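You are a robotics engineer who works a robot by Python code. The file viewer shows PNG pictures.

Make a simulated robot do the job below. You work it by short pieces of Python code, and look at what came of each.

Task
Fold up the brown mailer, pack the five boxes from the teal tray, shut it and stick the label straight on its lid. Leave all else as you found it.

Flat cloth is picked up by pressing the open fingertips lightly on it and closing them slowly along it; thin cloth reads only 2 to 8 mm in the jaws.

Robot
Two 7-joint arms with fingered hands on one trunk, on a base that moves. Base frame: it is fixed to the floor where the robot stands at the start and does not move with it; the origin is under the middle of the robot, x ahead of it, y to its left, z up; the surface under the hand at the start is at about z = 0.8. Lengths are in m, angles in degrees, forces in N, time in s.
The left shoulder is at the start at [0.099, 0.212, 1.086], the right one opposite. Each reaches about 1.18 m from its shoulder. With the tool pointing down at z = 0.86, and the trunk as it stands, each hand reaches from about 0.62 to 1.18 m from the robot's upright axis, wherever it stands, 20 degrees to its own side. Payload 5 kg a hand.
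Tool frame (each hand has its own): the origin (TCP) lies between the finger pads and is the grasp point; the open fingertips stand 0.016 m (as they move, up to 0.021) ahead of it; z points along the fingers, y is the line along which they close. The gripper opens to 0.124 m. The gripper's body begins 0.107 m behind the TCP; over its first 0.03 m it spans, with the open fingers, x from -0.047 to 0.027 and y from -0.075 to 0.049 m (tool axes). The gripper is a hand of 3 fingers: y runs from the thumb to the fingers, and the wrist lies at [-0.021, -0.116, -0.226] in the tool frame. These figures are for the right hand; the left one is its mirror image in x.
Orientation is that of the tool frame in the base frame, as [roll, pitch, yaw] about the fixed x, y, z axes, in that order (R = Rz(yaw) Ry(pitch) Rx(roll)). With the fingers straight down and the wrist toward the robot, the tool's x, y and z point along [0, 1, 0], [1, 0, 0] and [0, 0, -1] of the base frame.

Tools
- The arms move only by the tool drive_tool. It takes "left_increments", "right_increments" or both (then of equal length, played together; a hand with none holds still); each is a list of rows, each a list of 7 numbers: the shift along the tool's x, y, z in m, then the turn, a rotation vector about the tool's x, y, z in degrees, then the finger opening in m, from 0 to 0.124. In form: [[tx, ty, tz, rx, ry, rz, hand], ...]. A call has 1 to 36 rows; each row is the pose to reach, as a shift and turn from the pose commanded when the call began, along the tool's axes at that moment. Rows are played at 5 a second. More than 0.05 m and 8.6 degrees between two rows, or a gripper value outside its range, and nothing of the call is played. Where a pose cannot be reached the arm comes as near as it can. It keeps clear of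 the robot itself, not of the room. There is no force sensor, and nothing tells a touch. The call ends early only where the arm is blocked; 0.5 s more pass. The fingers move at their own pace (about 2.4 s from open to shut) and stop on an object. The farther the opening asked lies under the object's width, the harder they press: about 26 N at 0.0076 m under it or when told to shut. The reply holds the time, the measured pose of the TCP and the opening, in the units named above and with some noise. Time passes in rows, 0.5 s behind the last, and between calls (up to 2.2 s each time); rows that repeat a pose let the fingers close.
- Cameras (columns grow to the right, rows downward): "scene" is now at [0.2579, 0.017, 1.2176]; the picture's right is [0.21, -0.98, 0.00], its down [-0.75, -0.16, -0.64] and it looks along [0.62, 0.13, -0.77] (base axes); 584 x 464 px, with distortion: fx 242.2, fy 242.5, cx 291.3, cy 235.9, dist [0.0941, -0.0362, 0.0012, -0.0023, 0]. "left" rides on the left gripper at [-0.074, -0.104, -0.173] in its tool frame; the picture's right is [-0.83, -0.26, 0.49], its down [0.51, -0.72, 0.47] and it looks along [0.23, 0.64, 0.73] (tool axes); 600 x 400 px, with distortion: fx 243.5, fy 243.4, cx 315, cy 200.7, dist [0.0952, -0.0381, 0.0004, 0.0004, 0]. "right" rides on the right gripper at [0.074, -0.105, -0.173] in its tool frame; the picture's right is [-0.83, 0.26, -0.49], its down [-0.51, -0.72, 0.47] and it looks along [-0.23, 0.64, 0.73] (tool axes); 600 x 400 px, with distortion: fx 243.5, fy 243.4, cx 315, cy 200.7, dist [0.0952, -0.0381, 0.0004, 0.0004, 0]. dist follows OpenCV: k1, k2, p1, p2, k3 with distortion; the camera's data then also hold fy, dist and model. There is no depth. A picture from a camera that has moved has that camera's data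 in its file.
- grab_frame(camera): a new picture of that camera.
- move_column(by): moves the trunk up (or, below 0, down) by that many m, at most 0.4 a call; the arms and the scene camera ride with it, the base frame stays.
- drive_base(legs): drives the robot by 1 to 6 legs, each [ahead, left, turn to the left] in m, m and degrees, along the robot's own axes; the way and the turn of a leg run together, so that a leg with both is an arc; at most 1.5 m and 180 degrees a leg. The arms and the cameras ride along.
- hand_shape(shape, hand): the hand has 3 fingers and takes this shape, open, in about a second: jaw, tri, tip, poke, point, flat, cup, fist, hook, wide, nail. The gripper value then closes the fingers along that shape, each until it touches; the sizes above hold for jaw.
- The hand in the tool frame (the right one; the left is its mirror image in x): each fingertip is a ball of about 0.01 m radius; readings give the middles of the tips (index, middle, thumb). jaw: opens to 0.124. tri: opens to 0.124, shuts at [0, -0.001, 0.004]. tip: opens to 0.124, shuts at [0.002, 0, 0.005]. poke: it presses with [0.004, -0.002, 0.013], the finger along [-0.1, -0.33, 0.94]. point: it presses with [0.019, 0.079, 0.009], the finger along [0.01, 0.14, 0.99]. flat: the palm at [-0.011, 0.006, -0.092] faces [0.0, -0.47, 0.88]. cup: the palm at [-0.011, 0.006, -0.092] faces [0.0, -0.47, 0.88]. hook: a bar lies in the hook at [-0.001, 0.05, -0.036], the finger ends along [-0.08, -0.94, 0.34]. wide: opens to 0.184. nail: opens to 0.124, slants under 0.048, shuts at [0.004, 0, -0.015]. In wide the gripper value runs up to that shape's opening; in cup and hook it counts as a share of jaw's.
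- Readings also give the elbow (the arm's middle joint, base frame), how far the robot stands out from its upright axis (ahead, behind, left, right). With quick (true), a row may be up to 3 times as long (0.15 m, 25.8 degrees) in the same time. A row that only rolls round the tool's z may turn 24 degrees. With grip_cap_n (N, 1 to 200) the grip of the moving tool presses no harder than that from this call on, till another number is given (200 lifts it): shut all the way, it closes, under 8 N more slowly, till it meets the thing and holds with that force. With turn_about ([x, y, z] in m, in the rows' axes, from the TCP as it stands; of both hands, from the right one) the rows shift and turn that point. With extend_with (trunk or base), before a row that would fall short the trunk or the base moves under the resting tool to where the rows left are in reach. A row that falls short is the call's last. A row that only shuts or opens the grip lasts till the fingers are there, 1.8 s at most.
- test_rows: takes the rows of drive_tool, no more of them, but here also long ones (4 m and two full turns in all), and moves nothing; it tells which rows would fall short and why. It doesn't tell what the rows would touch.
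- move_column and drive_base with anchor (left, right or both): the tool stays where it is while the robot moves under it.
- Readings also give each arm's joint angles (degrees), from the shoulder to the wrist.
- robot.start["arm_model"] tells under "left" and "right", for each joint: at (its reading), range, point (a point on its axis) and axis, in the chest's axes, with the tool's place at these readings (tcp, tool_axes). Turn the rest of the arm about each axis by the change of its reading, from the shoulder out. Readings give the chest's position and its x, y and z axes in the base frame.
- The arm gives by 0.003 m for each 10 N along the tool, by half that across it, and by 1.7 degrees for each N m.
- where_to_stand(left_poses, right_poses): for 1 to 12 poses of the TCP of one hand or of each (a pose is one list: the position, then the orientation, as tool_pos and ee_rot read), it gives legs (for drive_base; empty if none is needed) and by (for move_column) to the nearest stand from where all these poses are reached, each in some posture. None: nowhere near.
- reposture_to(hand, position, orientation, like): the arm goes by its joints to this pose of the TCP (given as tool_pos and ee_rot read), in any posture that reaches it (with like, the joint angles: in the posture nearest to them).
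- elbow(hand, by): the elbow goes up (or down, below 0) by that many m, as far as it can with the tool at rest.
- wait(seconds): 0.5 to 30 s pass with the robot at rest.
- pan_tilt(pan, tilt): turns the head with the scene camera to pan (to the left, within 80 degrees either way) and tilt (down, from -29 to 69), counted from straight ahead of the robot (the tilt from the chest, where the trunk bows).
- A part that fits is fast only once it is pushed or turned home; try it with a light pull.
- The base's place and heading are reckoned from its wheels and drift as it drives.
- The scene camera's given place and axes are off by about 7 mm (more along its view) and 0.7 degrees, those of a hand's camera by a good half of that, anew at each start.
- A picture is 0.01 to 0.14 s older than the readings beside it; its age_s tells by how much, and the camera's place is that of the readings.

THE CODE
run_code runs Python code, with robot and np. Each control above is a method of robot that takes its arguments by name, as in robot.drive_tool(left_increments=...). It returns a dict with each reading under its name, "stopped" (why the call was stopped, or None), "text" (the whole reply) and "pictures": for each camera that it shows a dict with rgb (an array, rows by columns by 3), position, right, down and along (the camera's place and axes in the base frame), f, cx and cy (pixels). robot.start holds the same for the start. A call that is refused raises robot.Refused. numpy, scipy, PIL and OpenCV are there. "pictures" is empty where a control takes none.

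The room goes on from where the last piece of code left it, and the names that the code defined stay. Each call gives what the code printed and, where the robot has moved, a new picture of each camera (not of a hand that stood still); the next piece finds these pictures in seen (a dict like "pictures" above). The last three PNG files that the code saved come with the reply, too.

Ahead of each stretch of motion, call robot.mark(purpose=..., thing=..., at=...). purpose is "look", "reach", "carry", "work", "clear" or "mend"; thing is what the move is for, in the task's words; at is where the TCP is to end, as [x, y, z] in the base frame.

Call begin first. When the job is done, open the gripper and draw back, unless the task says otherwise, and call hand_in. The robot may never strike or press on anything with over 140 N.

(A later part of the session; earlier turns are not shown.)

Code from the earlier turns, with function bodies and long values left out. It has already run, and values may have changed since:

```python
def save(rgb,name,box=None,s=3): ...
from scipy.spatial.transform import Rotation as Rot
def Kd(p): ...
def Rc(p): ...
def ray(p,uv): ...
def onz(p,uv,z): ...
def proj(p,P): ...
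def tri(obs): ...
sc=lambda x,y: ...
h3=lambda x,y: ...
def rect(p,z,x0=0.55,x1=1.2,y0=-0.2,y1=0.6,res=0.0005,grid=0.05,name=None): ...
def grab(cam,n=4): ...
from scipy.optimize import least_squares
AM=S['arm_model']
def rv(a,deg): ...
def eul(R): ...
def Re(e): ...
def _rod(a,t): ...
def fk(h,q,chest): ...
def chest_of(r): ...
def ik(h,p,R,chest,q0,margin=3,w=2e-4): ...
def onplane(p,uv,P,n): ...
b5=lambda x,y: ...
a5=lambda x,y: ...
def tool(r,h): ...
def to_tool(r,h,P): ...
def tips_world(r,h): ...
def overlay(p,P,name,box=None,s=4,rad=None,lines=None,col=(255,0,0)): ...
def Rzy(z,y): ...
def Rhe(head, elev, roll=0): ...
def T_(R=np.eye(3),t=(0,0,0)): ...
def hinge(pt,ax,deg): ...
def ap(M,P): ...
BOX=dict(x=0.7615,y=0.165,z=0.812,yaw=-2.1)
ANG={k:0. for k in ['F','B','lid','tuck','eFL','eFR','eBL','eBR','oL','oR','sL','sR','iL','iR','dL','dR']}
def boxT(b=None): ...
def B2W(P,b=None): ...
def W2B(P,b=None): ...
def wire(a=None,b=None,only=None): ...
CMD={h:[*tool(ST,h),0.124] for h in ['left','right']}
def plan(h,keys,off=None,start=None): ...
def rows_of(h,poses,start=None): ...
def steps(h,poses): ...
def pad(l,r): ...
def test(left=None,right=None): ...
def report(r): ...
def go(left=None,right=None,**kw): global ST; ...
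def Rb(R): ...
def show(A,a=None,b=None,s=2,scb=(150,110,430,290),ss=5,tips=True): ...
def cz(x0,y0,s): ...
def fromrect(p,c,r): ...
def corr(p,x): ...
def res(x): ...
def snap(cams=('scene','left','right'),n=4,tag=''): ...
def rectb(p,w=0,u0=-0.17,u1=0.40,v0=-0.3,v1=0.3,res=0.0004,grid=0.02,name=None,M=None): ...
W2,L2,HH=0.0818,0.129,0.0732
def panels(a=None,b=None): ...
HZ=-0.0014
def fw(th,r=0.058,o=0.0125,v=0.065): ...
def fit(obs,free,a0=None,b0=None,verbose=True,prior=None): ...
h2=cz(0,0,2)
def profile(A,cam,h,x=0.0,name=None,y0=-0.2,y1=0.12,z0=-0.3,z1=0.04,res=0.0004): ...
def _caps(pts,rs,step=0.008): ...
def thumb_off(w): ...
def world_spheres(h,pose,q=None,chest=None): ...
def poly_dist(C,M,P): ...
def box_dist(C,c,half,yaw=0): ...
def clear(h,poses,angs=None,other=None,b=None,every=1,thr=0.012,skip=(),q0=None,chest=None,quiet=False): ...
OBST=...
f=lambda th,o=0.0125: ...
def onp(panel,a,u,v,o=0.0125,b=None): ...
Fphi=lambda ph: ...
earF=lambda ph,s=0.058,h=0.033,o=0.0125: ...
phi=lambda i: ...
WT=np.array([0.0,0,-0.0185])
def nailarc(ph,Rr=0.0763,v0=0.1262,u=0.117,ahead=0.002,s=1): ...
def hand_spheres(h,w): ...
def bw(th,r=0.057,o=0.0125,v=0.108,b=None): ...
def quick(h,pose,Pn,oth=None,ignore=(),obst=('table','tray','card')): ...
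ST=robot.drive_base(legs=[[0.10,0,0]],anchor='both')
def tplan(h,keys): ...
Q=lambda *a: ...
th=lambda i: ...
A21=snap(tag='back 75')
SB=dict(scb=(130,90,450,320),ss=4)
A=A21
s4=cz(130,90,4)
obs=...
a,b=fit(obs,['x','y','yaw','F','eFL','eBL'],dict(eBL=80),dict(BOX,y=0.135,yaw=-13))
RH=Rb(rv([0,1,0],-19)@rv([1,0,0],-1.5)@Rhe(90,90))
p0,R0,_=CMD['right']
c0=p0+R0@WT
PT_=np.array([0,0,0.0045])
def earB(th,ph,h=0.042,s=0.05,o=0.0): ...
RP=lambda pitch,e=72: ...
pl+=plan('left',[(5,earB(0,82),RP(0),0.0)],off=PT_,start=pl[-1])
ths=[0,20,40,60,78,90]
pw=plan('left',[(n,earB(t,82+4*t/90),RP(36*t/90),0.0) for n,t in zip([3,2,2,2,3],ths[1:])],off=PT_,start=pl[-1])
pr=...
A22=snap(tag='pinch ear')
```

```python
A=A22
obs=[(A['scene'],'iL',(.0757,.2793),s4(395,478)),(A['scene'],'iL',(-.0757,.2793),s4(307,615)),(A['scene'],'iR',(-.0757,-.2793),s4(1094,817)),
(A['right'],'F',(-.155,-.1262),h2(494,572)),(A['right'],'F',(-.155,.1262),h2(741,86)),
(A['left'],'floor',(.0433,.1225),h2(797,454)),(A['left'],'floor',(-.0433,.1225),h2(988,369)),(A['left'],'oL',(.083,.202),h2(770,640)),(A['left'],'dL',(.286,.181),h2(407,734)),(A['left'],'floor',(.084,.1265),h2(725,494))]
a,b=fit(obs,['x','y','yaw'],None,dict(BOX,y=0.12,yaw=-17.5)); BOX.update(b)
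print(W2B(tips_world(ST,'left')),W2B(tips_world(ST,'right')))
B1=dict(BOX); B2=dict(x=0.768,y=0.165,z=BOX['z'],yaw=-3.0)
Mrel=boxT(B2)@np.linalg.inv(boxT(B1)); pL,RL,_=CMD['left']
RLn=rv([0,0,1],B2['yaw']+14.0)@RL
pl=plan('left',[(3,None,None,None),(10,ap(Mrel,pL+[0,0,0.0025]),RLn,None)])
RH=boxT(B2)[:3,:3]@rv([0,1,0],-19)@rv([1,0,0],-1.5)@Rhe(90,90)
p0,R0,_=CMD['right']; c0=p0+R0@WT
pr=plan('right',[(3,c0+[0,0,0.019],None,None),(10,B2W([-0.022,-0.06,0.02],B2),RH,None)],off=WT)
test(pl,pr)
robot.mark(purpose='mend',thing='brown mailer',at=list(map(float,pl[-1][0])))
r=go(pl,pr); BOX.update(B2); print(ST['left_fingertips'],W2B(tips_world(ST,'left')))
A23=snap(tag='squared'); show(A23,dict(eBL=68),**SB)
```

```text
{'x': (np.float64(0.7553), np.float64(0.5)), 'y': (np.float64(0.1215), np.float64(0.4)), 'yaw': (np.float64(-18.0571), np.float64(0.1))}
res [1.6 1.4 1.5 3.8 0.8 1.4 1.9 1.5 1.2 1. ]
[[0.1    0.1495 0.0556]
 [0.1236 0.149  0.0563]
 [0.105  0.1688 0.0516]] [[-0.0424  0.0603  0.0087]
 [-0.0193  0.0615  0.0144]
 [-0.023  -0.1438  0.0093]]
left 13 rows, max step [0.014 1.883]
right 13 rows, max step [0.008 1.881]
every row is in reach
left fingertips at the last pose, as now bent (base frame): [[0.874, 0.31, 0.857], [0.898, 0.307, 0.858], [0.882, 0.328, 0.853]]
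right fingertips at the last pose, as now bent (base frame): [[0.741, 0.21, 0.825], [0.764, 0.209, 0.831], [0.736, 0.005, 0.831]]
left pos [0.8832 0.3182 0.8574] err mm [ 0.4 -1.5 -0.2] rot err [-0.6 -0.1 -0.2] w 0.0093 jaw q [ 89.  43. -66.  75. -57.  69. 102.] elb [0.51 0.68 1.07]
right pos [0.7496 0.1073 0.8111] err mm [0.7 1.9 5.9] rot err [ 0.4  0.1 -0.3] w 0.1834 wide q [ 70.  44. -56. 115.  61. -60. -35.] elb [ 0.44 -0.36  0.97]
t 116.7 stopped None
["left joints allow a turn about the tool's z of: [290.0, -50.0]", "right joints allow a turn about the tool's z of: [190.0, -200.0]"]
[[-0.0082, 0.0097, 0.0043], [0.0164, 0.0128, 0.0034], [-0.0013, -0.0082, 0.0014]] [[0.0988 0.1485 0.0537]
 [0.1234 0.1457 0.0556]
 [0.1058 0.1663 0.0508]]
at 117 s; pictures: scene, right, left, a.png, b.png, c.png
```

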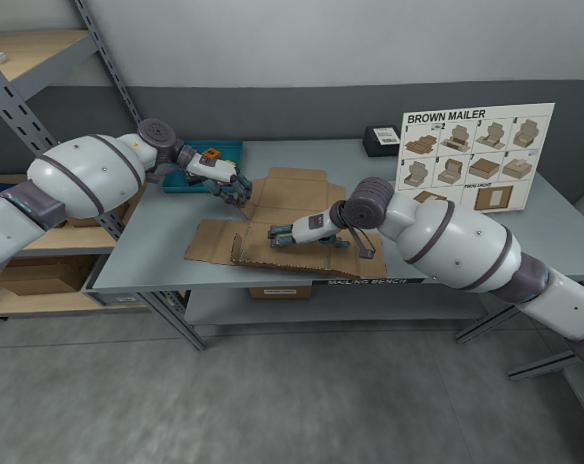

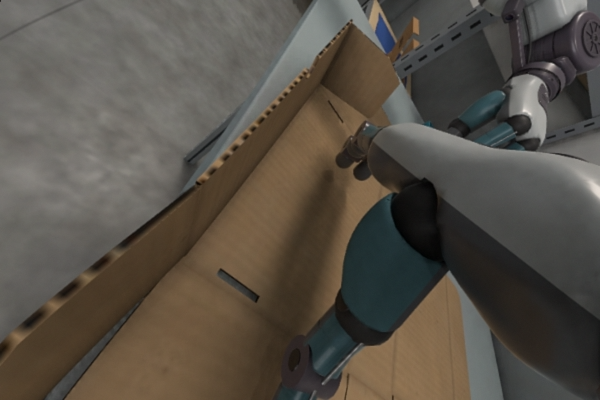

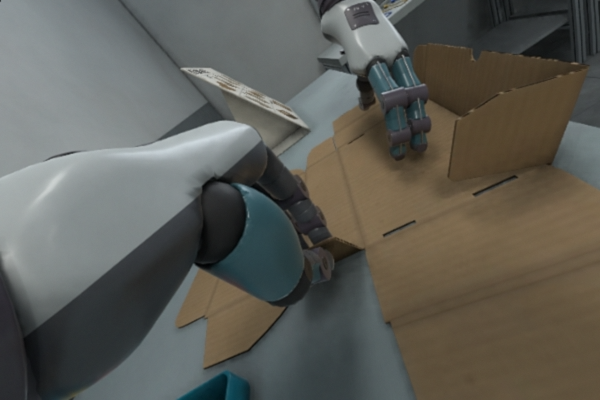

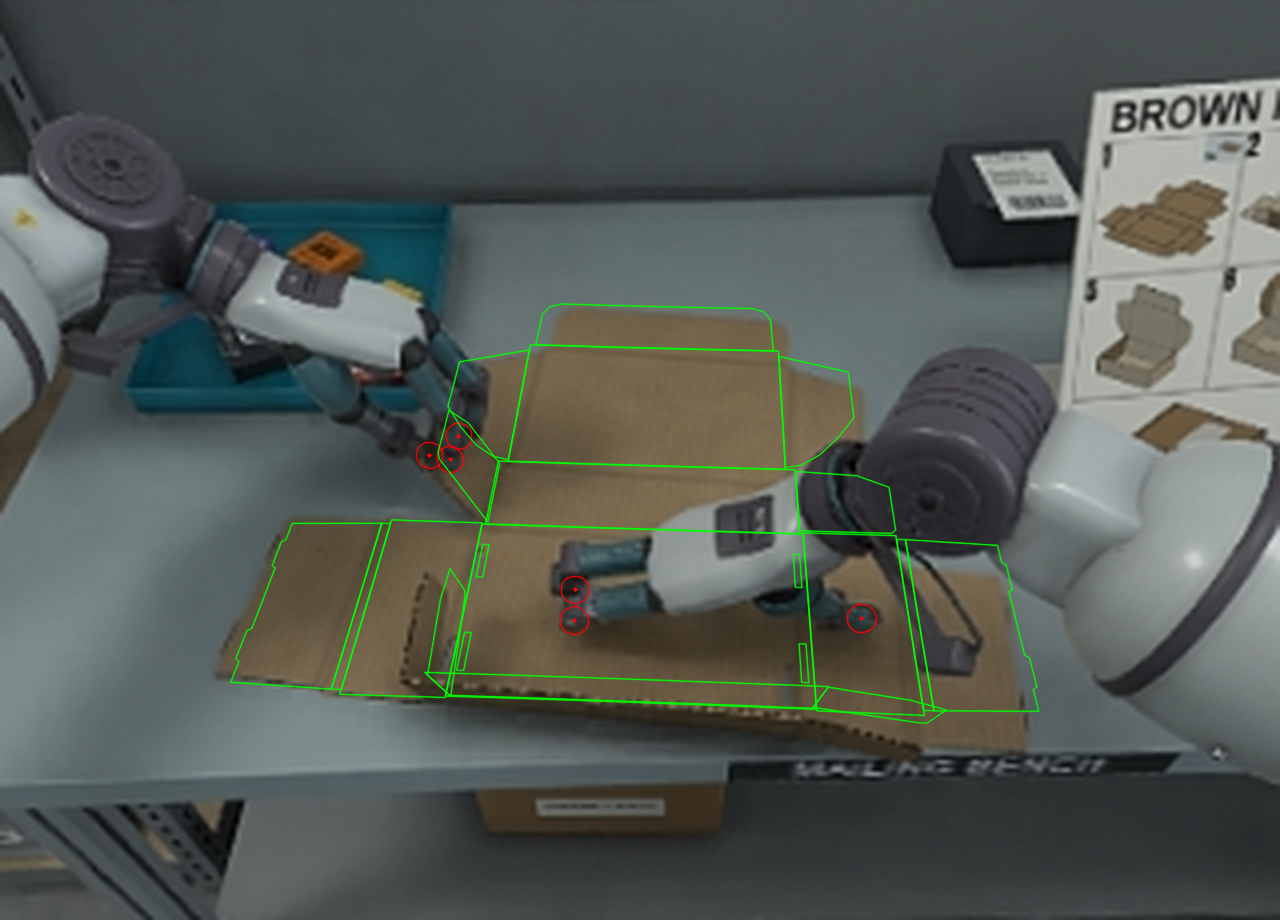

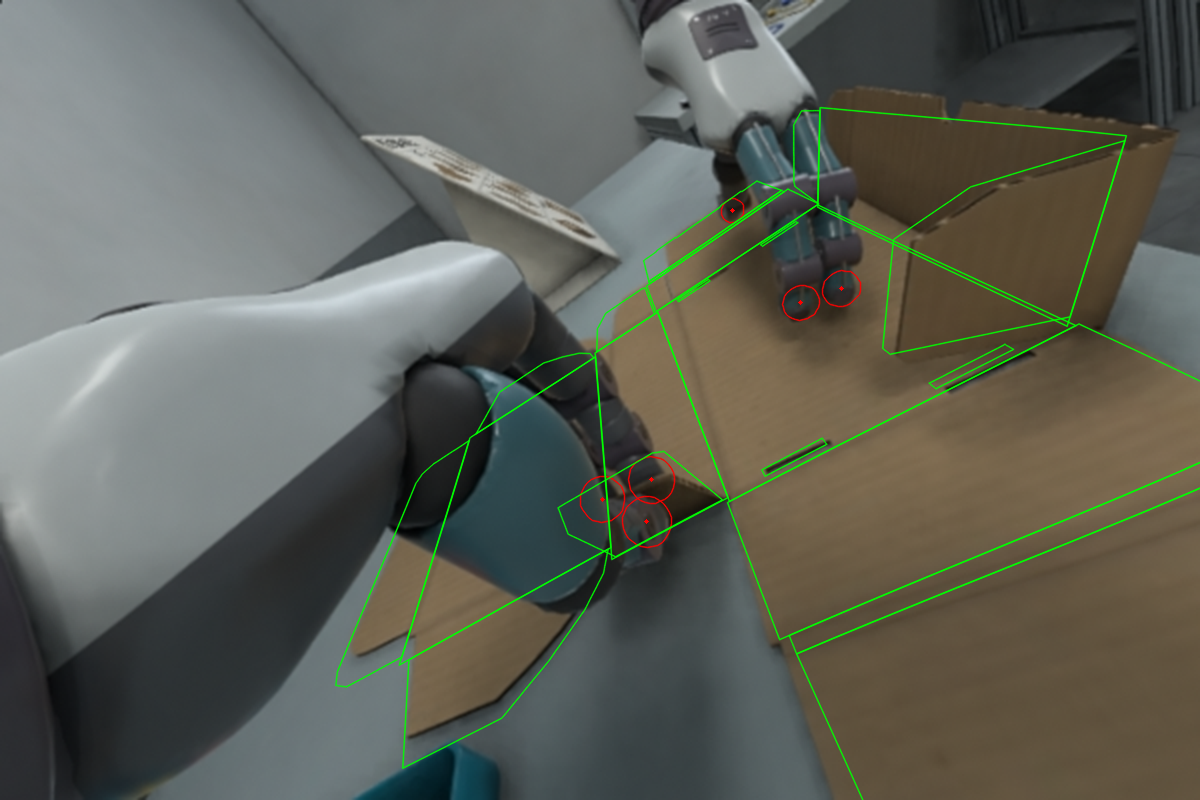

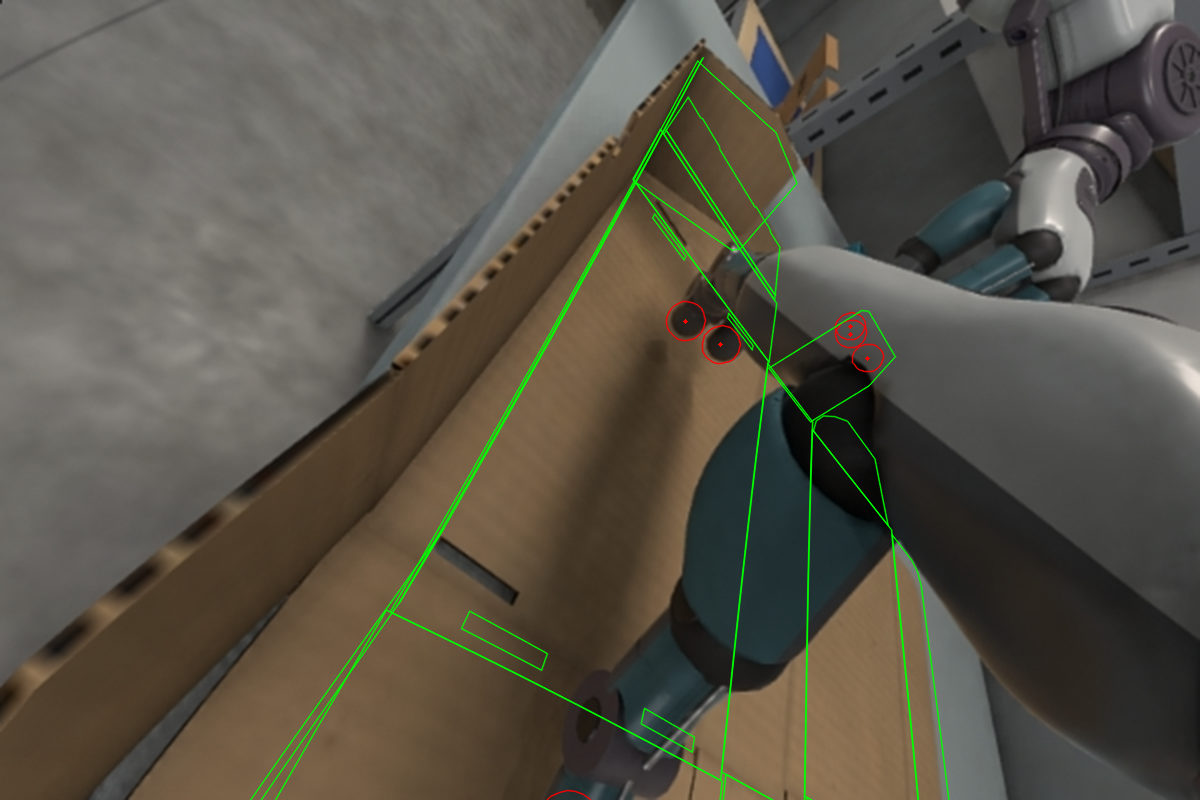

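```python
import inspect
A=A23
obs=[(A['scene'],'iL',(.0757,.2793),s4(290,516)),(A['scene'],'iL',(-.0757,.2793),s4(217,674)),(A['scene'],'iR',(-.0757,-.2793),s4(1026,749)),
(A['left'],'floor',(.0433,.1225),h2(800,456)),(A['left'],'floor',(-.0433,.1225),h2(992,371)),(A['left'],'oL',(.083,.202),h2(772,645)),(A['left'],'dL',(.286,.181),h2(409,735)),
(A['right'],'floor',(-.0433,-.1225),h2(474,571)),(A['right'],'F',(-.155,-.1262),h2(402,369))]
a,b=fit(obs,['x','y','yaw','F'],ANG,dict(BOX,x=0.758,y=0.17,yaw=-7))
print(a,b)
show(A,dict(a,eBL=65),b,**SB)
```

```text
{'x': (np.float64(0.7564), np.float64(0.5)), 'y': (np.float64(0.1743), np.float64(0.3)), 'yaw': (np.float64(-7.5991), np.float64(0.1)), 'F': (np.float64(69.4), np.float64(0.5))}
res [1.  1.4 1.3 2.5 2.9 0.8 0.1 1.  1.1]
{'F': np.float64(69.44928313076238), 'B': 0.0, 'lid': 0.0, 'tuck': 0.0, 'eFL': 92, 'eFR': np.float64(-6.0147849931576705), 'eBL': 90, 'eBR': 0.0, 'oL': 0.0, 'oR': 0.0, 'sL': 0.0, 'sR': 0.0, 'iL': 0.0, 'iR': 0.0, 'dL': 0.0, 'dR': 0.0} {'x': np.float64(0.7563682587778324), 'y': np.float64(0.17428530969843378), 'z': 0.8027, 'yaw': np.float64(-7.59905595128761)}
at 117 s; pictures: a.png, b.png, c.png
```

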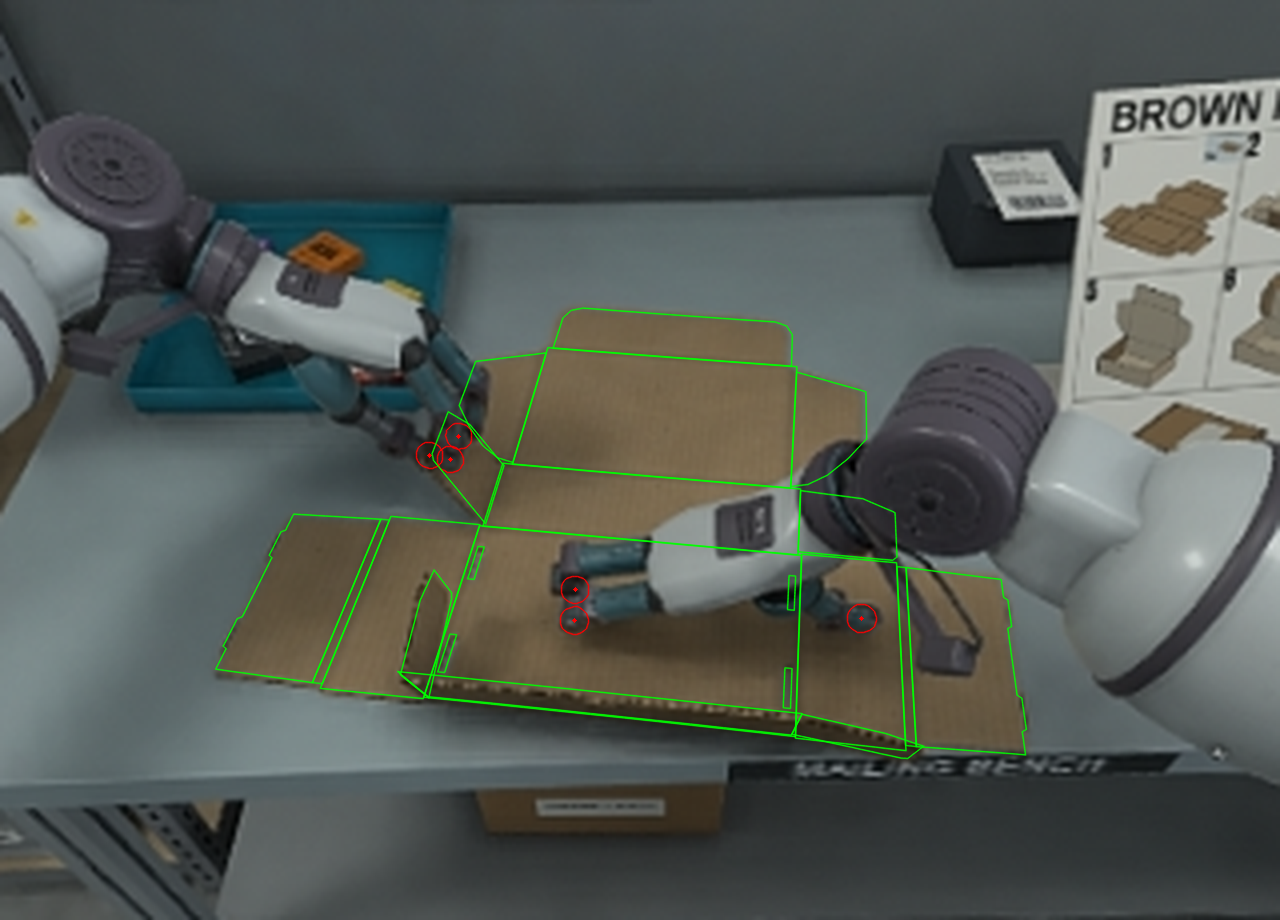

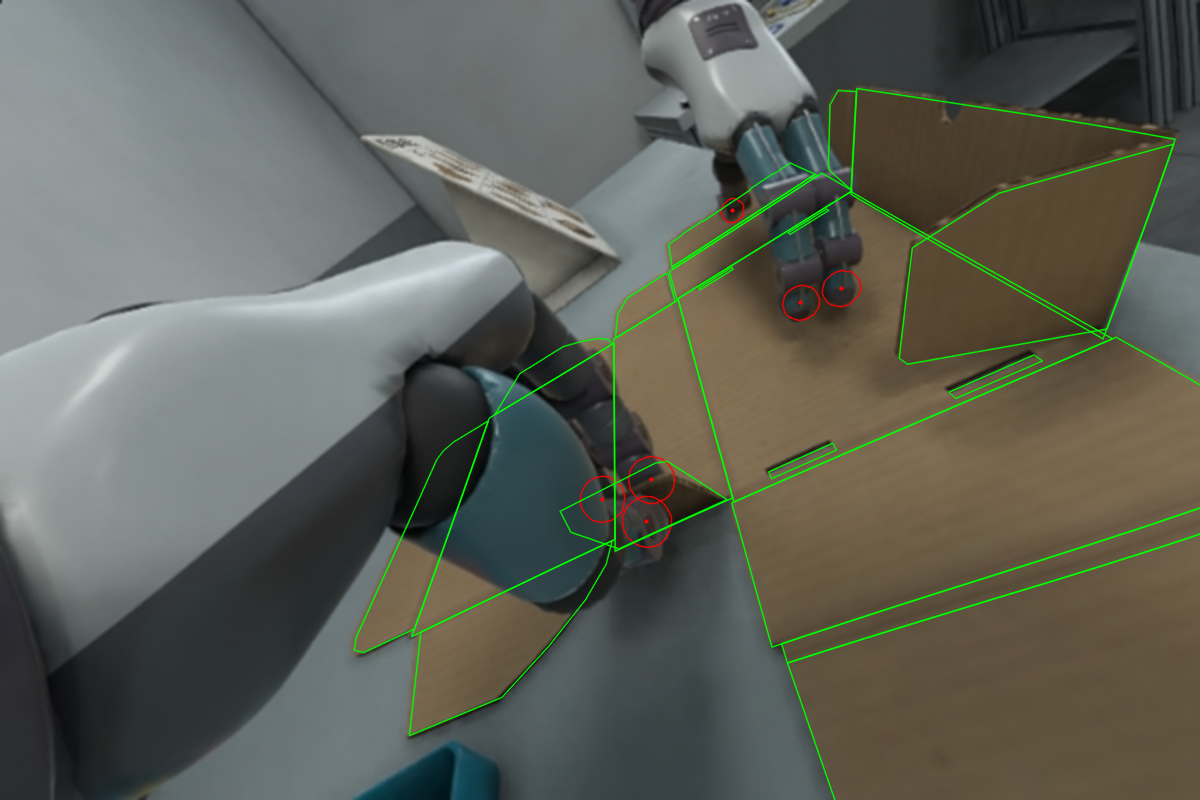

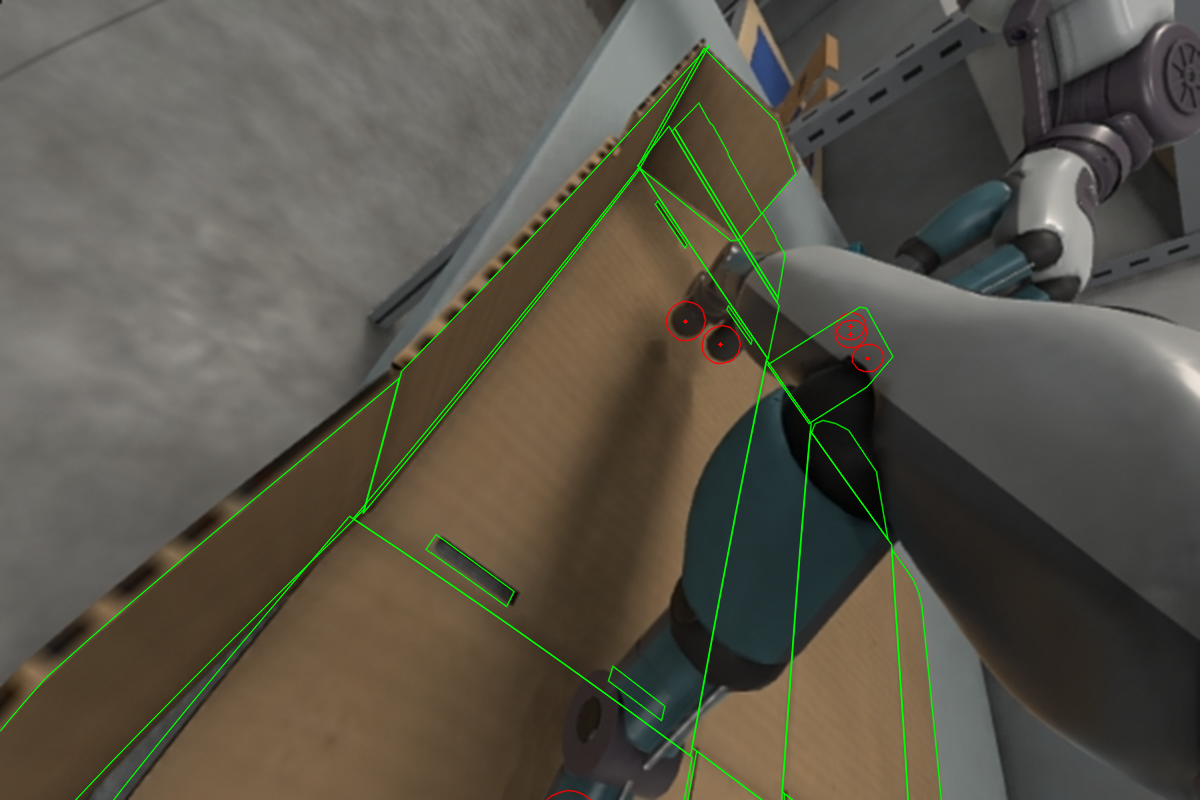

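```python
BOX.update(x=0.7564,y=0.1743,yaw=-7.6); ANG['F']=69.4
r=robot.grab_frame(camera='scene'); print([k for k in r.keys()])
for h in ('left','right'):
    print(h,W2B(tips_world(ST,h)).round(4), W2B(tool(ST,h)[0]).round(4))
print(ST['text'])
for h in ('left','right'): print([j['range'] for j in robot.start['arm_model'][h]['joints']] if 'joints' in robot.start['arm_model'][h] else robot.start['arm_model'][h].keys())
```

```text
['stopped', 'text', 'taken', 'pictures']
left [[0.0993 0.1482 0.0537]
 [0.124  0.1475 0.0556]
 [0.1048 0.1666 0.0508]] [0.1067 0.1594 0.0547]
right [[-0.0192  0.0326  0.0214]
 [ 0.0035  0.0356  0.0282]
 [ 0.0026 -0.1698  0.0281]] [ 0.0021 -0.0673  0.0084]
time_s: 116.7
left_tool_pos: [0.8832, 0.3182, 0.8574]
left_ee_rot: [161.4, -0.1, -3.2]
left_width: 0.0093
left_shape: jaw
left_fingertips: [[-0.0082, 0.0097, 0.0043], [0.0164, 0.0128, 0.0034], [-0.0013, -0.0082, 0.0014]]
left_joint angles: [89.0, 43.0, -66.2, 74.6, -57.1, 68.6, 102.5]
left_elbow: [0.5098, 0.6752, 1.066]
right_tool_pos: [0.7496, 0.1073, 0.8111]
right_ee_rot: [-178.9, 18.9, 176.6]
right_width: 0.1834
right_shape: wide
right_fingertips: [[0.009, 0.1009, -0.0188], [-0.0148, 0.1022, -0.0178], [0.0003, -0.1026, -0.019]]
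right_joint angles: [69.6, 43.5, -56.2, 115.4, 61.4, -60.5, -34.6]
right_elbow: [0.4376, -0.3556, 0.9711]
left joints allow a turn about the tool's z of: [290.0, -50.0]
right joints allow a turn about the tool's z of: [190.0, -200.0]
trunk travel left (down, up): [-0.427, 0.137]
robot x, y, heading: [0.1011, 0.1593, 0.2]
stands out: [0.869, 0.261, 0.605, 0.61]
chest position: [0.1592, 0.1608, 1.2419]
chest axes: [[0.885, -0.0001, -0.4656], [0.0001, 1.0, 0.0], [0.4656, 0.0, 0.885]]
head pan, tilt: [0.0, 50.4]
dict_keys(['at', 'range', 'point', 'axis', 'slides', 'tcp', 'tool_axes', '_ax', '_pt', '_R'])
dict_keys(['at', 'range', 'point', 'axis', 'slides', 'tcp', 'tool_axes', '_ax', '_pt', '_R'])
at 117 s; pictures: none, as the robot has not moved
```

```python
print(AM['left']['range'])
pr,Rr_=tool(ST,'right'); CMD['right']=[pr.copy(),CMD['right'][1],0.184]
RH=Rb(rv([0,1,0],-19)@rv([1,0,0],-1.5)@Rhe(90,90))
PR=plan('right',[(2,B2W([-0.02,-0.062,0.012]),RH,None),(3,B2W([-0.024,-0.06,0.0]),RH,None)],off=WT)
def earM(th,ph): return panels(dict(B=th,eBL=ph))['eBL'][0]
ph0=60.5; M0=earM(0,ph0); p0,R0,_=CMD['left']
offp=np.array([0.002,0,0.003])
loc=ap(np.linalg.inv(M0),p0+R0@offp); print('ear-local',loc,'normal in tool',(M0[:3,2]@R0).round(2))
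def swing(th,ph,tw):
    M=earM(th,ph); Rrel=M[:3,:3]@M0[:3,:3].T; R=Rot.from_rotvec(M[:3,2]*np.radians(tw)).as_matrix()@Rrel@R0
    return [ap(M,loc)-R@offp,R,0.0]
for k in (0.5,0.6,0.7):
  for sg in (1,-1):
    ps=swing(90,66,sg*90*k); print(k,sg,'z axis',(ps[1][:,2]@boxT()[:3,:3]).round(2),'y',(ps[1][:,1]@boxT()[:3,:3]).round(2))
```

```text
[[-66.0, 170.0], [-23.0, 147.0], [-147.0, 147.0], [2.0, 144.0], [-164.0, 164.0], [-115.0, 115.0], [-172.0, 172.0]]
ear-local [ 0.1082  0.1894 -0.0046] normal in tool [-0.07  0.98 -0.2 ]
0.5 1 z axis [ 0.7  -0.09  0.71] y [-0.32 -0.93  0.19]
0.5 -1 z axis [ 0.73 -0.11 -0.67] y [-0.22 -0.97 -0.09]
0.6 1 z axis [ 0.59 -0.04  0.81] y [-0.35 -0.91  0.21]
0.6 -1 z axis [ 0.63 -0.06 -0.78] y [-0.23 -0.97 -0.12]
0.7 1 z axis [0.47 0.01 0.88] y [-0.38 -0.9   0.21]
0.7 -1 z axis [ 0.51 -0.01 -0.86] y [-0.25 -0.96 -0.14]
at 117 s; pictures: none, as the robot has not moved
```

```python
ths=np.r_[2,6,12,19,27,35,43,51,59,67,74,80,85,89,91]
for k in (0.45,0.55,0.65):
    PL=[swing(t,ph0+5.5*min(1,t/40),-t*k) for t in ths]
    print(k,steps('left',PL)); clear('left',PL,lambda i:dict(B=ths[i],eBL=ph0+5.5*min(1,ths[i]/40)),other=[PR[-1]],skip=('eBL',),thr=0.02)
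print('right vs panels'); clear('right',[PR[-1]],dict(B=91,eBL=66),other=[PL[-1]],thr=0.02)
```

```text
0.45 (np.float64(0.009113569189146615), np.float64(5.151873172445213))
  index-eFL: min -13.7 mm at row 12 (rows 9..14)
  index-floor: min 12.1 mm at row 14 (rows 12..14)
  index-oL: min 4.1 mm at row 14 (rows 11..14)
  index-table: min 6.8 mm at row 14 (rows 11..14)
  middle-eFL: min -6.3 mm at row 14 (rows 10..14)
  palm-eFL: min -0.3 mm at row 14 (rows 11..14)
  thumb-oL: min 12.1 mm at row 14 (rows 12..14)
  thumb-table: min 14.8 mm at row 14 (rows 13..14)
  end q [ 73.  63. -67. 113. -89.  27.  81.] elbow [0.36 0.78 1.07]
0.55 (np.float64(0.009089755369090968), np.float64(4.633364600109799))
  index-eFL: min -13.5 mm at row 12 (rows 9..14)
  index-floor: min 12.9 mm at row 14 (rows 12..14)
  index-oL: min 4.6 mm at row 14 (rows 11..14)
  index-table: min 7.3 mm at row 14 (rows 11..14)
  middle-eFL: min -0.2 mm at row 14 (rows 11..14)
  palm-eFL: min 0.9 mm at row 14 (rows 11..14)
  thumb-oL: min 12.5 mm at row 14 (rows 12..14)
  thumb-table: min 15.2 mm at row 14 (rows 13..14)
  end q [ 79.  61. -69. 112. -91.  37.  90.] elbow [0.39 0.77 1.08]
0.65 (np.float64(0.00906244112815101), np.float64(4.204032561704884))
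  index-eFL: min -11.8 mm at row 13 (rows 9..14)
  index-floor: min 13.9 mm at row 14 (rows 12..14)
  index-oL: min 5.4 mm at row 14 (rows 11..14)
  index-table: min 8.1 mm at row 14 (rows 11..14)
  middle-eFL: min 8.7 mm at row 14 (rows 12..14)
  middle-oL: min 18.8 mm at row 14 (rows 14..14)
  palm-eFL: min 7.8 mm at row 14 (rows 12..14)
  thumb-oL: min 12.9 mm at row 14 (rows 12..14)
  thumb-table: min 15.6 mm at row 14 (rows 13..14)
  end q [ 84.  58. -71. 110. -91.  47.  96.] elbow [0.42 0.76 1.08]
right vs panels
  index-floor: min -8.1 mm at row 0 (rows 0..0)
  index-table: min -12.0 mm at row 0 (rows 0..0)
  middle-floor: min -8.1 mm at row 0 (rows 0..0)
  middle-table: min -5.4 mm at row 0 (rows 0..0)
  thumb-floor: min 9.5 mm at row 0 (rows 0..0)
  thumb-oR: min -7.5 mm at row 0 (rows 0..0)
  thumb-table: min -4.8 mm at row 0 (rows 0..0)
  end q [ 66.  43. -57. 118.  53. -60. -27.] elbow [ 0.42 -0.35  0.95]
at 117 s; pictures: none, as the robot has not moved
```

```python
def sph(h,pose):
    p,R,w=pose; return {k:np.c_[v[:,:3]@R.T+p,v[:,3]] for k,v in hand_spheres(h,w).items()}
def tipsT(h,w):
    sg=-1 if h=='left' else 1; y=0.010+w/2*0.992
    return np.array([[sg*.0085,y,.0048],[-sg*.016,y,.005],thumb_off(w)])
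def local(M,X):
    l=ap(np.linalg.inv(M),X); l[...,2]+=0.0014; return l
def band(x,lo,hi): return np.maximum(0,lo-x)+np.maximum(0,x-hi)
def optpose(h,terms,ref,Pn,clr={},dclr=0.004,oth=None,wrot=0.004,wpos=0.02,ww=0.02,wrist=True,chest=None,q0=None,wq=0.0):
    """terms(pose,tips)->residuals (m). clr: {(part,panel):min clearance}"""
    p0,R0,w0=ref
    def un(x): return [p0+x[:3]*0.01,Rot.from_rotvec(x[3:6]*0.1).as_matrix()@R0,float(np.clip(w0+x[6]*0.01,0,0.124))]
    def f(x):
        ps=un(x); Sp=sph(h,ps); T=tipsT(h,ps[2])@ps[1].T+ps[0]
        o=list(terms(ps,T))
        keys=list(Sp); C=np.concatenate([Sp[k][:,:3] for k in keys]); rr=np.concatenate([Sp[k][:,3] for k in keys]); idx=np.concatenate([[i]*len(Sp[k]) for i,k in enumerate(keys)])
        D={n:poly_dist(C,M,P)-rr for n,(M,P) in Pn.items() if not n.startswith('slot')}
        for n in ('table','tray','card'): D[n]=OBST[n](C)-rr
        if oth is not None: D['oth']=(np.linalg.norm(C[:,None]-oth[:,:3],axis=-1)-oth[:,3]).min(1)-rr-0.012
        for n,d in D.items():
            for i,k in enumerate(keys):
                c=clr.get((k,n),clr.get(n,dclr+(0.012 if k in('palm','cam') else 0)))
                if c is not None: o.append(max(0,c-d[idx==i].min()))
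        Wc=ps[0]+ps[1]@np.array([0.021 if h=='left' else -0.021,-0.116,-0.226]); o.append(max(0,0.8+0.085-Wc[2]))
        return np.r_[o,x[:3]*0.01*wpos,x[3:6]*0.1*wrot,x[6]*0.01*ww]*1e3
    s=least_squares(f,np.zeros(7),diff_step=None,max_nfev=40,x_scale=1.0)
    return un(s.x),np.abs(s.fun[:-7]).max()
def forkterms(th,ph,Pn,gap=0.0):
    def t(ps,T):
        lw=local(Pn['B'][0],T[:2]); le=local(Pn['eBL'][0],T[2]); i=np.argmax(lw[:,2])
        return [2*(lw[:,2].max()+0.0114+gap),band(lw[i,1],0.098,0.114),band(lw[i,0]-W2,0.054,0.064),2*(le[2]-0.0119-gap),band(le[1]-0.1262,0.028,0.05),band(le[0]-W2,0.03,0.055)]
    return t
OTH=np.concatenate(list(world_spheres('right',PR[-1]).values()))
CL={('index','B'):-0.0005,('middle','B'):-0.0005,('thumb','eBL'):-0.0005,('index','lid'):0.001,('middle','lid'):0.001,('index','eBL'):0.001,('middle','eBL'):0.001}
import time
for nm,R_ in [('a',Q(-90,40,-40)),('b',Q(-115,25,-80)),('c',Q(-75,50,-20))]:
    th,ph=95,-5; Pn=panels(dict(B=th,eBL=ph)); w=0.035
    ref=[bw(th,0.058,0.012,0.11)-R_@tipsT('left',w)[:2].mean(0),R_,w]
    t0=time.time(); ps,e=optpose('left',forkterms(th,ph,Pn),ref,Pn,CL,oth=OTH)
    Rl=boxT()[:3,:3].T@ps[1]; print(nm,round(e,1),'z',Rl[:,2].round(2),'y',Rl[:,1].round(2),'w',round(ps[2],3),round(time.time()-t0,1),np.round(ik('left',ps[0],ps[1],chest_of(ST),ST['left_joint angles'])[0]))
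```

```text
a 0.1 z [-0.11 -0.69 -0.72] y [ 0.45 -0.68  0.58] w 0.036 2.9 [ 78.  44. -60.  73. -37.  62. 111.]
b 0.4 z [-0.26 -0.49 -0.83] y [ 0.56 -0.78  0.28] w 0.027 3.6 [ 88.  45. -70.  77. -50.  61. 133.]
c 15.9 z [ 0.42 -0.65 -0.64] y [ 0.39 -0.5   0.77] w 0.036 2.9 [ 62.  52. -51.  92. -24.  32.  82.]
at 117 s; pictures: none, as the robot has not moved
```

```python
def lidang(th): return -max(0,th-118)*1.5
def solve_fork(th,ph,ref,gap=0.0):
    Pn=panels(dict(B=th,eBL=ph,lid=lidang(th)))
    return optpose('left',forkterms(th,ph,Pn,gap),ref,Pn,CL,oth=OTH)
def corot(ps,dth,k=0.5):
    Rk=Rb(rv([0,1,0],-dth))@boxT()[:3,:3].T; Rk2=Rb(rv([0,1,0],-dth*k))@boxT()[:3,:3].T; c=B2W([W2,0,HZ])
    return [c+Rk@(ps[0]-c),Rk2@ps[1],ps[2]]
R_=Q(-95,42,-42); ref=[bw(95,0.058,0.012,0.11)-R_@tipsT('left',0.035)[:2].mean(0),R_,0.035]
FK={}; FK[95]=solve_fork(95,-5,ref)
for a,b_,ph in [(95,107,-5),(107,119,-5),(119,130,-5),(95,83,-3),(83,71,6),(71,59,20),(59,47,38)]:
    FK[b_]=solve_fork(b_,ph,corot(FK[a][0],b_-a))
q=np.array(ST['left_joint angles'])
for th in sorted(FK):
    ps,e=FK[th]; Rl=boxT()[:3,:3].T@ps[1]; q,e1,e2=ik('left',ps[0],ps[1],chest_of(ST),q)
    print(th,round(e,1),'z',Rl[:,2].round(2),'y',Rl[:,1].round(2),'w',round(ps[2],3),W2B(ps[0]).round(3),np.round(q),round(e1,4))
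```

```text
47 8.6 z [-0.24 -0.76 -0.6 ] y [ 0.97 -0.15 -0.2 ] w 0.028 [0.107 0.135 0.034] [ 116.   47. -119.   84.  -20.   27.  169.] 0.0
59 6.0 z [-0.25 -0.81 -0.53] y [ 0.91 -0.38  0.15] w 0.034 [0.104 0.138 0.04 ] [ 99.  48. -99.  75.  -9.  43. 136.] 0.0
71 2.4 z [-0.34 -0.73 -0.6 ] y [ 0.75 -0.59  0.3 ] w 0.035 [0.099 0.138 0.042] [ 99.  44. -97.  67. -12.  57. 124.] 0.0
83 0.0 z [-0.26 -0.69 -0.68] y [ 0.57 -0.67  0.47] w 0.037 [0.093 0.139 0.046] [ 97.  44. -93.  68. -13.  61. 110.] 0.0
95 0.0 z [-0.12 -0.67 -0.73] y [ 0.46 -0.69  0.56] w 0.035 [0.083 0.138 0.048] [ 95.  48. -90.  74. -15.  56.  99.] 0.0
107 0.0 z [-0.   -0.65 -0.76] y [ 0.36 -0.71  0.6 ] w 0.034 [0.073 0.138 0.048] [ 93.  50. -87.  79. -16.  52.  91.] 0.0
119 0.0 z [ 0.16 -0.63 -0.76] y [ 0.25 -0.72  0.65] w 0.033 [0.063 0.138 0.045] [ 89.  53. -83.  85. -17.  47.  80.] 0.0
130 3.1 z [ 0.17 -0.69 -0.7 ] y [ 0.15 -0.69  0.71] w 0.031 [0.058 0.139 0.036] [ 85.  52. -80.  81. -14.  53.  72.] 0.0
at 117 s; pictures: none, as the robot has not moved
```

```python
def forkterms2(th,ph,Pn,gap=0.0,tg=0.003):
    def t(ps,T):
        lw=local(Pn['B'][0],T[:2]); le=local(Pn['eBL'][0],T[2]); i=np.argmax(lw[:,2])
        return [2*(lw[:,2].max()+0.0114+gap),band(lw[i,1],0.098,0.114),band(lw[i,0]-W2,0.056,0.068),band(le[2],0.0119+tg,0.1)]
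    return t
def solve2(th,ph,ref,gap=0.0,tg=0.0):
    Pn=panels(dict(B=th,eBL=ph)); return optpose('left',forkterms2(th,ph,Pn,gap,tg),ref,Pn,{**CL,'table':0.005},oth=OTH,wrot=0.01)
FK[71]=solve2(71,18,corot(FK[83][0],-12,0.3)); FK[59]=solve2(59,34,corot(FK[71][0],-12,0.3)); FK[47]=solve2(47,38,corot(FK[59][0],-12,0.3),gap=0.003,tg=0.004)
q=np.array(ST['left_joint angles'])
for th in sorted(FK):
    ps,e=FK[th]; Rl=boxT()[:3,:3].T@ps[1]; q,e1,e2=ik('left',ps[0],ps[1],chest_of(ST),q)
    print(th,round(e,1),'z',Rl[:,2].round(2),'y',Rl[:,1].round(2),'w',round(ps[2],3),W2B(ps[0]).round(3),np.round(q),round(e1,4), W2B(tipsT('left',ps[2])@ps[1].T+ps[0]).round(3).tolist())
for th,ph in [(47,38),(130,-5)]:
    print(th); clear('left',[FK[th][0]],dict(B=th,eBL=ph,lid=lidang(th)),other=[PR[-1]],thr=0.008)
```

```text
47 0.3 z [-0.44 -0.83 -0.35] y [ 0.88 -0.48  0.02] w 0.105 [0.085 0.147 0.028] [ 83.  43. -72.  65. -29.  63. 155.] 0.0 [[0.136, 0.111, 0.035], [0.14, 0.118, 0.012], [0.028, 0.174, 0.025]]
59 0.3 z [-0.43 -0.76 -0.5 ] y [ 0.81 -0.57  0.17] w 0.096 [0.079 0.151 0.026] [ 83.  43. -71.  65. -33.  65. 144.] 0.0 [[0.12, 0.112, 0.041], [0.13, 0.12, 0.02], [0.031, 0.182, 0.014]]
71 0.2 z [-0.36 -0.71 -0.61] y [ 0.69 -0.64  0.34] w 0.08 [0.086 0.152 0.034] [ 83.  42. -68.  65. -35.  67. 131.] 0.0 [[0.113, 0.114, 0.054], [0.128, 0.121, 0.036], [0.05, 0.181, 0.014]]
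83 0.0 z [-0.26 -0.69 -0.68] y [ 0.57 -0.67  0.47] w 0.037 [0.093 0.139 0.046] [ 82.  42. -65.  68. -36.  66. 122.] 0.0 [[0.101, 0.114, 0.061], [0.12, 0.12, 0.047], [0.075, 0.155, 0.03]]
95 0.0 z [-0.12 -0.67 -0.73] y [ 0.46 -0.69  0.56] w 0.035 [0.083 0.138 0.048] [ 79.  45. -62.  74. -37.  61. 112.] 0.0 [[0.088, 0.114, 0.063], [0.109, 0.121, 0.053], [0.07, 0.155, 0.029]]
107 0.0 z [-0.   -0.65 -0.76] y [ 0.36 -0.71  0.6 ] w 0.034 [0.073 0.138 0.048] [ 77.  47. -60.  79. -38.  58. 105.] 0.0 [[0.074, 0.114, 0.062], [0.097, 0.121, 0.056], [0.063, 0.155, 0.028]]
119 0.0 z [ 0.16 -0.63 -0.76] y [ 0.25 -0.72  0.65] w 0.033 [0.063 0.138 0.045] [ 72.  49. -56.  85. -39.  53.  95.] 0.0 [[0.062, 0.114, 0.058], [0.085, 0.121, 0.057], [0.057, 0.155, 0.025]]
130 3.1 z [ 0.17 -0.69 -0.7 ] y [ 0.15 -0.69  0.71] w 0.031 [0.058 0.139 0.036] [ 69.  47. -52.  81. -35.  59.  86.] 0.0 [[0.054, 0.116, 0.05], [0.078, 0.122, 0.05], [0.055, 0.154, 0.015]]
47
  index-B: min 3.3 mm at row 0 (rows 0..0)
  index-dL: min 3.7 mm at row 0 (rows 0..0)
  index-eBL: min 5.2 mm at row 0 (rows 0..0)
  index-lid: min 4.9 mm at row 0 (rows 0..0)
  middle-table: min 4.9 mm at row 0 (rows 0..0)
  thumb-eBL: min -0.5 mm at row 0 (rows 0..0)
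  end q [ 83.  43. -72.  65. -29.  63. 155.] elbow [0.49 0.67 1.03]
130
  index-B: min 0.8 mm at row 0 (rows 0..0)
  index-eBL: min 4.5 mm at row 0 (rows 0..0)
  thumb-eBL: min -3.6 mm at row 0 (rows 0..0)
  thumb-oL: min 4.3 mm at row 0 (rows 0..0)
  thumb-table: min 7.0 mm at row 0 (rows 0..0)
  end q [ 71.  48. -57.  81. -32.  57.  84.] elbow [0.42 0.71 1.  ]
at 117 s; pictures: none, as the robot has not moved
```

```python
for th in (115,120,125,130):
    print(th); clear('right',[PR[-1]],dict(B=th,eBL=0),other=[FK[119][0]],thr=0.01,skip=('floor','oR'))
ths=np.r_[2,6,12,19,27,35,43,51,59,67,74,80,84,87]
for phe,k in ((54,0.65),(50,0.7)):
    phs=ph0+(phe-ph0)*np.clip(ths/70,0,1)
    PL=[swing(t,p_,-t*k) for t,p_ in zip(ths,phs)]
    print(phe,k); clear('left',PL,lambda i:dict(B=ths[i],eBL=phs[i]),other=[PR[-1]],skip=('eBL',),thr=0.012)
```

```text
115
  index-table: min -12.0 mm at row 0 (rows 0..0)
  middle-table: min -5.4 mm at row 0 (rows 0..0)
  thumb-table: min -4.8 mm at row 0 (rows 0..0)
  wrist-dR: min -5.1 mm at row 0 (rows 0..0)
  end q [ 66.  43. -57. 118.  53. -60. -27.] elbow [ 0.42 -0.35  0.95]
120
  index-table: min -12.0 mm at row 0 (rows 0..0)
  middle-table: min -5.4 mm at row 0 (rows 0..0)
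  palm-dR: min -3.0 mm at row 0 (rows 0..0)
  palm-lid: min 5.1 mm at row 0 (rows 0..0)
  palm-tuck: min 9.7 mm at row 0 (rows 0..0)
  thumb-table: min -4.8 mm at row 0 (rows 0..0)
  wrist-dR: min -10.7 mm at row 0 (rows 0..0)
  end q [ 66.  43. -57. 118.  53. -60. -27.] elbow [ 0.42 -0.35  0.95]
125
  index-table: min -12.0 mm at row 0 (rows 0..0)
  middle-table: min -5.4 mm at row 0 (rows 0..0)
  palm-dR: min -20.6 mm at row 0 (rows 0..0)
  palm-lid: min -10.7 mm at row 0 (rows 0..0)
  palm-tuck: min -3.0 mm at row 0 (rows 0..0)
  thumb-table: min -4.8 mm at row 0 (rows 0..0)
  wrist-dR: min -6.3 mm at row 0 (rows 0..0)
  wrist-tuck: min 9.2 mm at row 0 (rows 0..0)
  end q [ 66.  43. -57. 118.  53. -60. -27.] elbow [ 0.42 -0.35  0.95]
130
  index-table: min -12.0 mm at row 0 (rows 0..0)
  middle-table: min -5.4 mm at row 0 (rows 0..0)
  palm-dR: min -36.5 mm at row 0 (rows 0..0)
  palm-lid: min -24.9 mm at row 0 (rows 0..0)
  palm-tuck: min -8.3 mm at row 0 (rows 0..0)
  thumb-table: min -4.8 mm at row 0 (rows 0..0)
  wrist-dR: min 2.1 mm at row 0 (rows 0..0)
  wrist-tuck: min -0.1 mm at row 0 (rows 0..0)
  end q [ 66.  43. -57. 118.  53. -60. -27.] elbow [ 0.42 -0.35  0.95]
54 0.65
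  index-eFL: min 3.9 mm at row 13 (rows 11..13)
  index-oL: min 9.4 mm at row 13 (rows 13..13)
  middle-eFL: min 7.5 mm at row 13 (rows 12..13)
  end q [ 82.  55. -66. 102. -77.  57.  76.] elbow [0.43 0.75 1.07]
50 0.7
  index-eFL: min 10.4 mm at row 13 (rows 13..13)
  index-oL: min 9.7 mm at row 13 (rows 13..13)
  middle-eFL: min 10.7 mm at row 13 (rows 13..13)
  end q [ 84.  53. -66.  99. -76.  64.  74.] elbow [0.45 0.74 1.07]
at 117 s; pictures: none, as the robot has not moved
```

```python
phs=ph0+(53-ph0)*np.clip(ths/70,0,1)
PL=[swing(t,p_,-t*0.65) for t,p_ in zip(ths,phs)]
PR=plan('right',[(2,B2W([-0.02,-0.062,0.011]),RH,None),(2,B2W([-0.024,-0.06,0.0]),RH,None)],off=WT)
robot.mark(purpose='work',thing='brown mailer: hold the floor and fold the back wall up',at=[float(x) for x in PL[-1][0]])
r=go(left=[list(CMD['left'])]*4+PL,right=PR,grip_cap_n=26)
A24=snap(tag='back wall swung'); show(A24,dict(B=87,eBL=53),BOX,**SB)
```

```text
left pos [0.8075 0.3373 0.8392] err mm [-2.5  0.5  7.6] rot err [-0.7 -0.2 -0.2] w 0.0081 jaw q [ 82.  55. -65. 101. -76.  59.  74.] elb [0.43 0.75 1.07]
right pos [0.7269 0.12   0.7942] err mm [-3.7  3.3  9. ] rot err [ 2.  -0.3  1.2] w 0.184 wide q [ 66.  43. -56. 118.  56. -58. -29.] elb [ 0.42 -0.36  0.96]
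t 120.9 stopped None
["left joints allow a turn about the tool's z of: [180.0, -60.0]", "right joints allow a turn about the tool's z of: [190.0, -210.0]"]
at 121 s; pictures: scene, right, left, a.png, b.png, c.png
```

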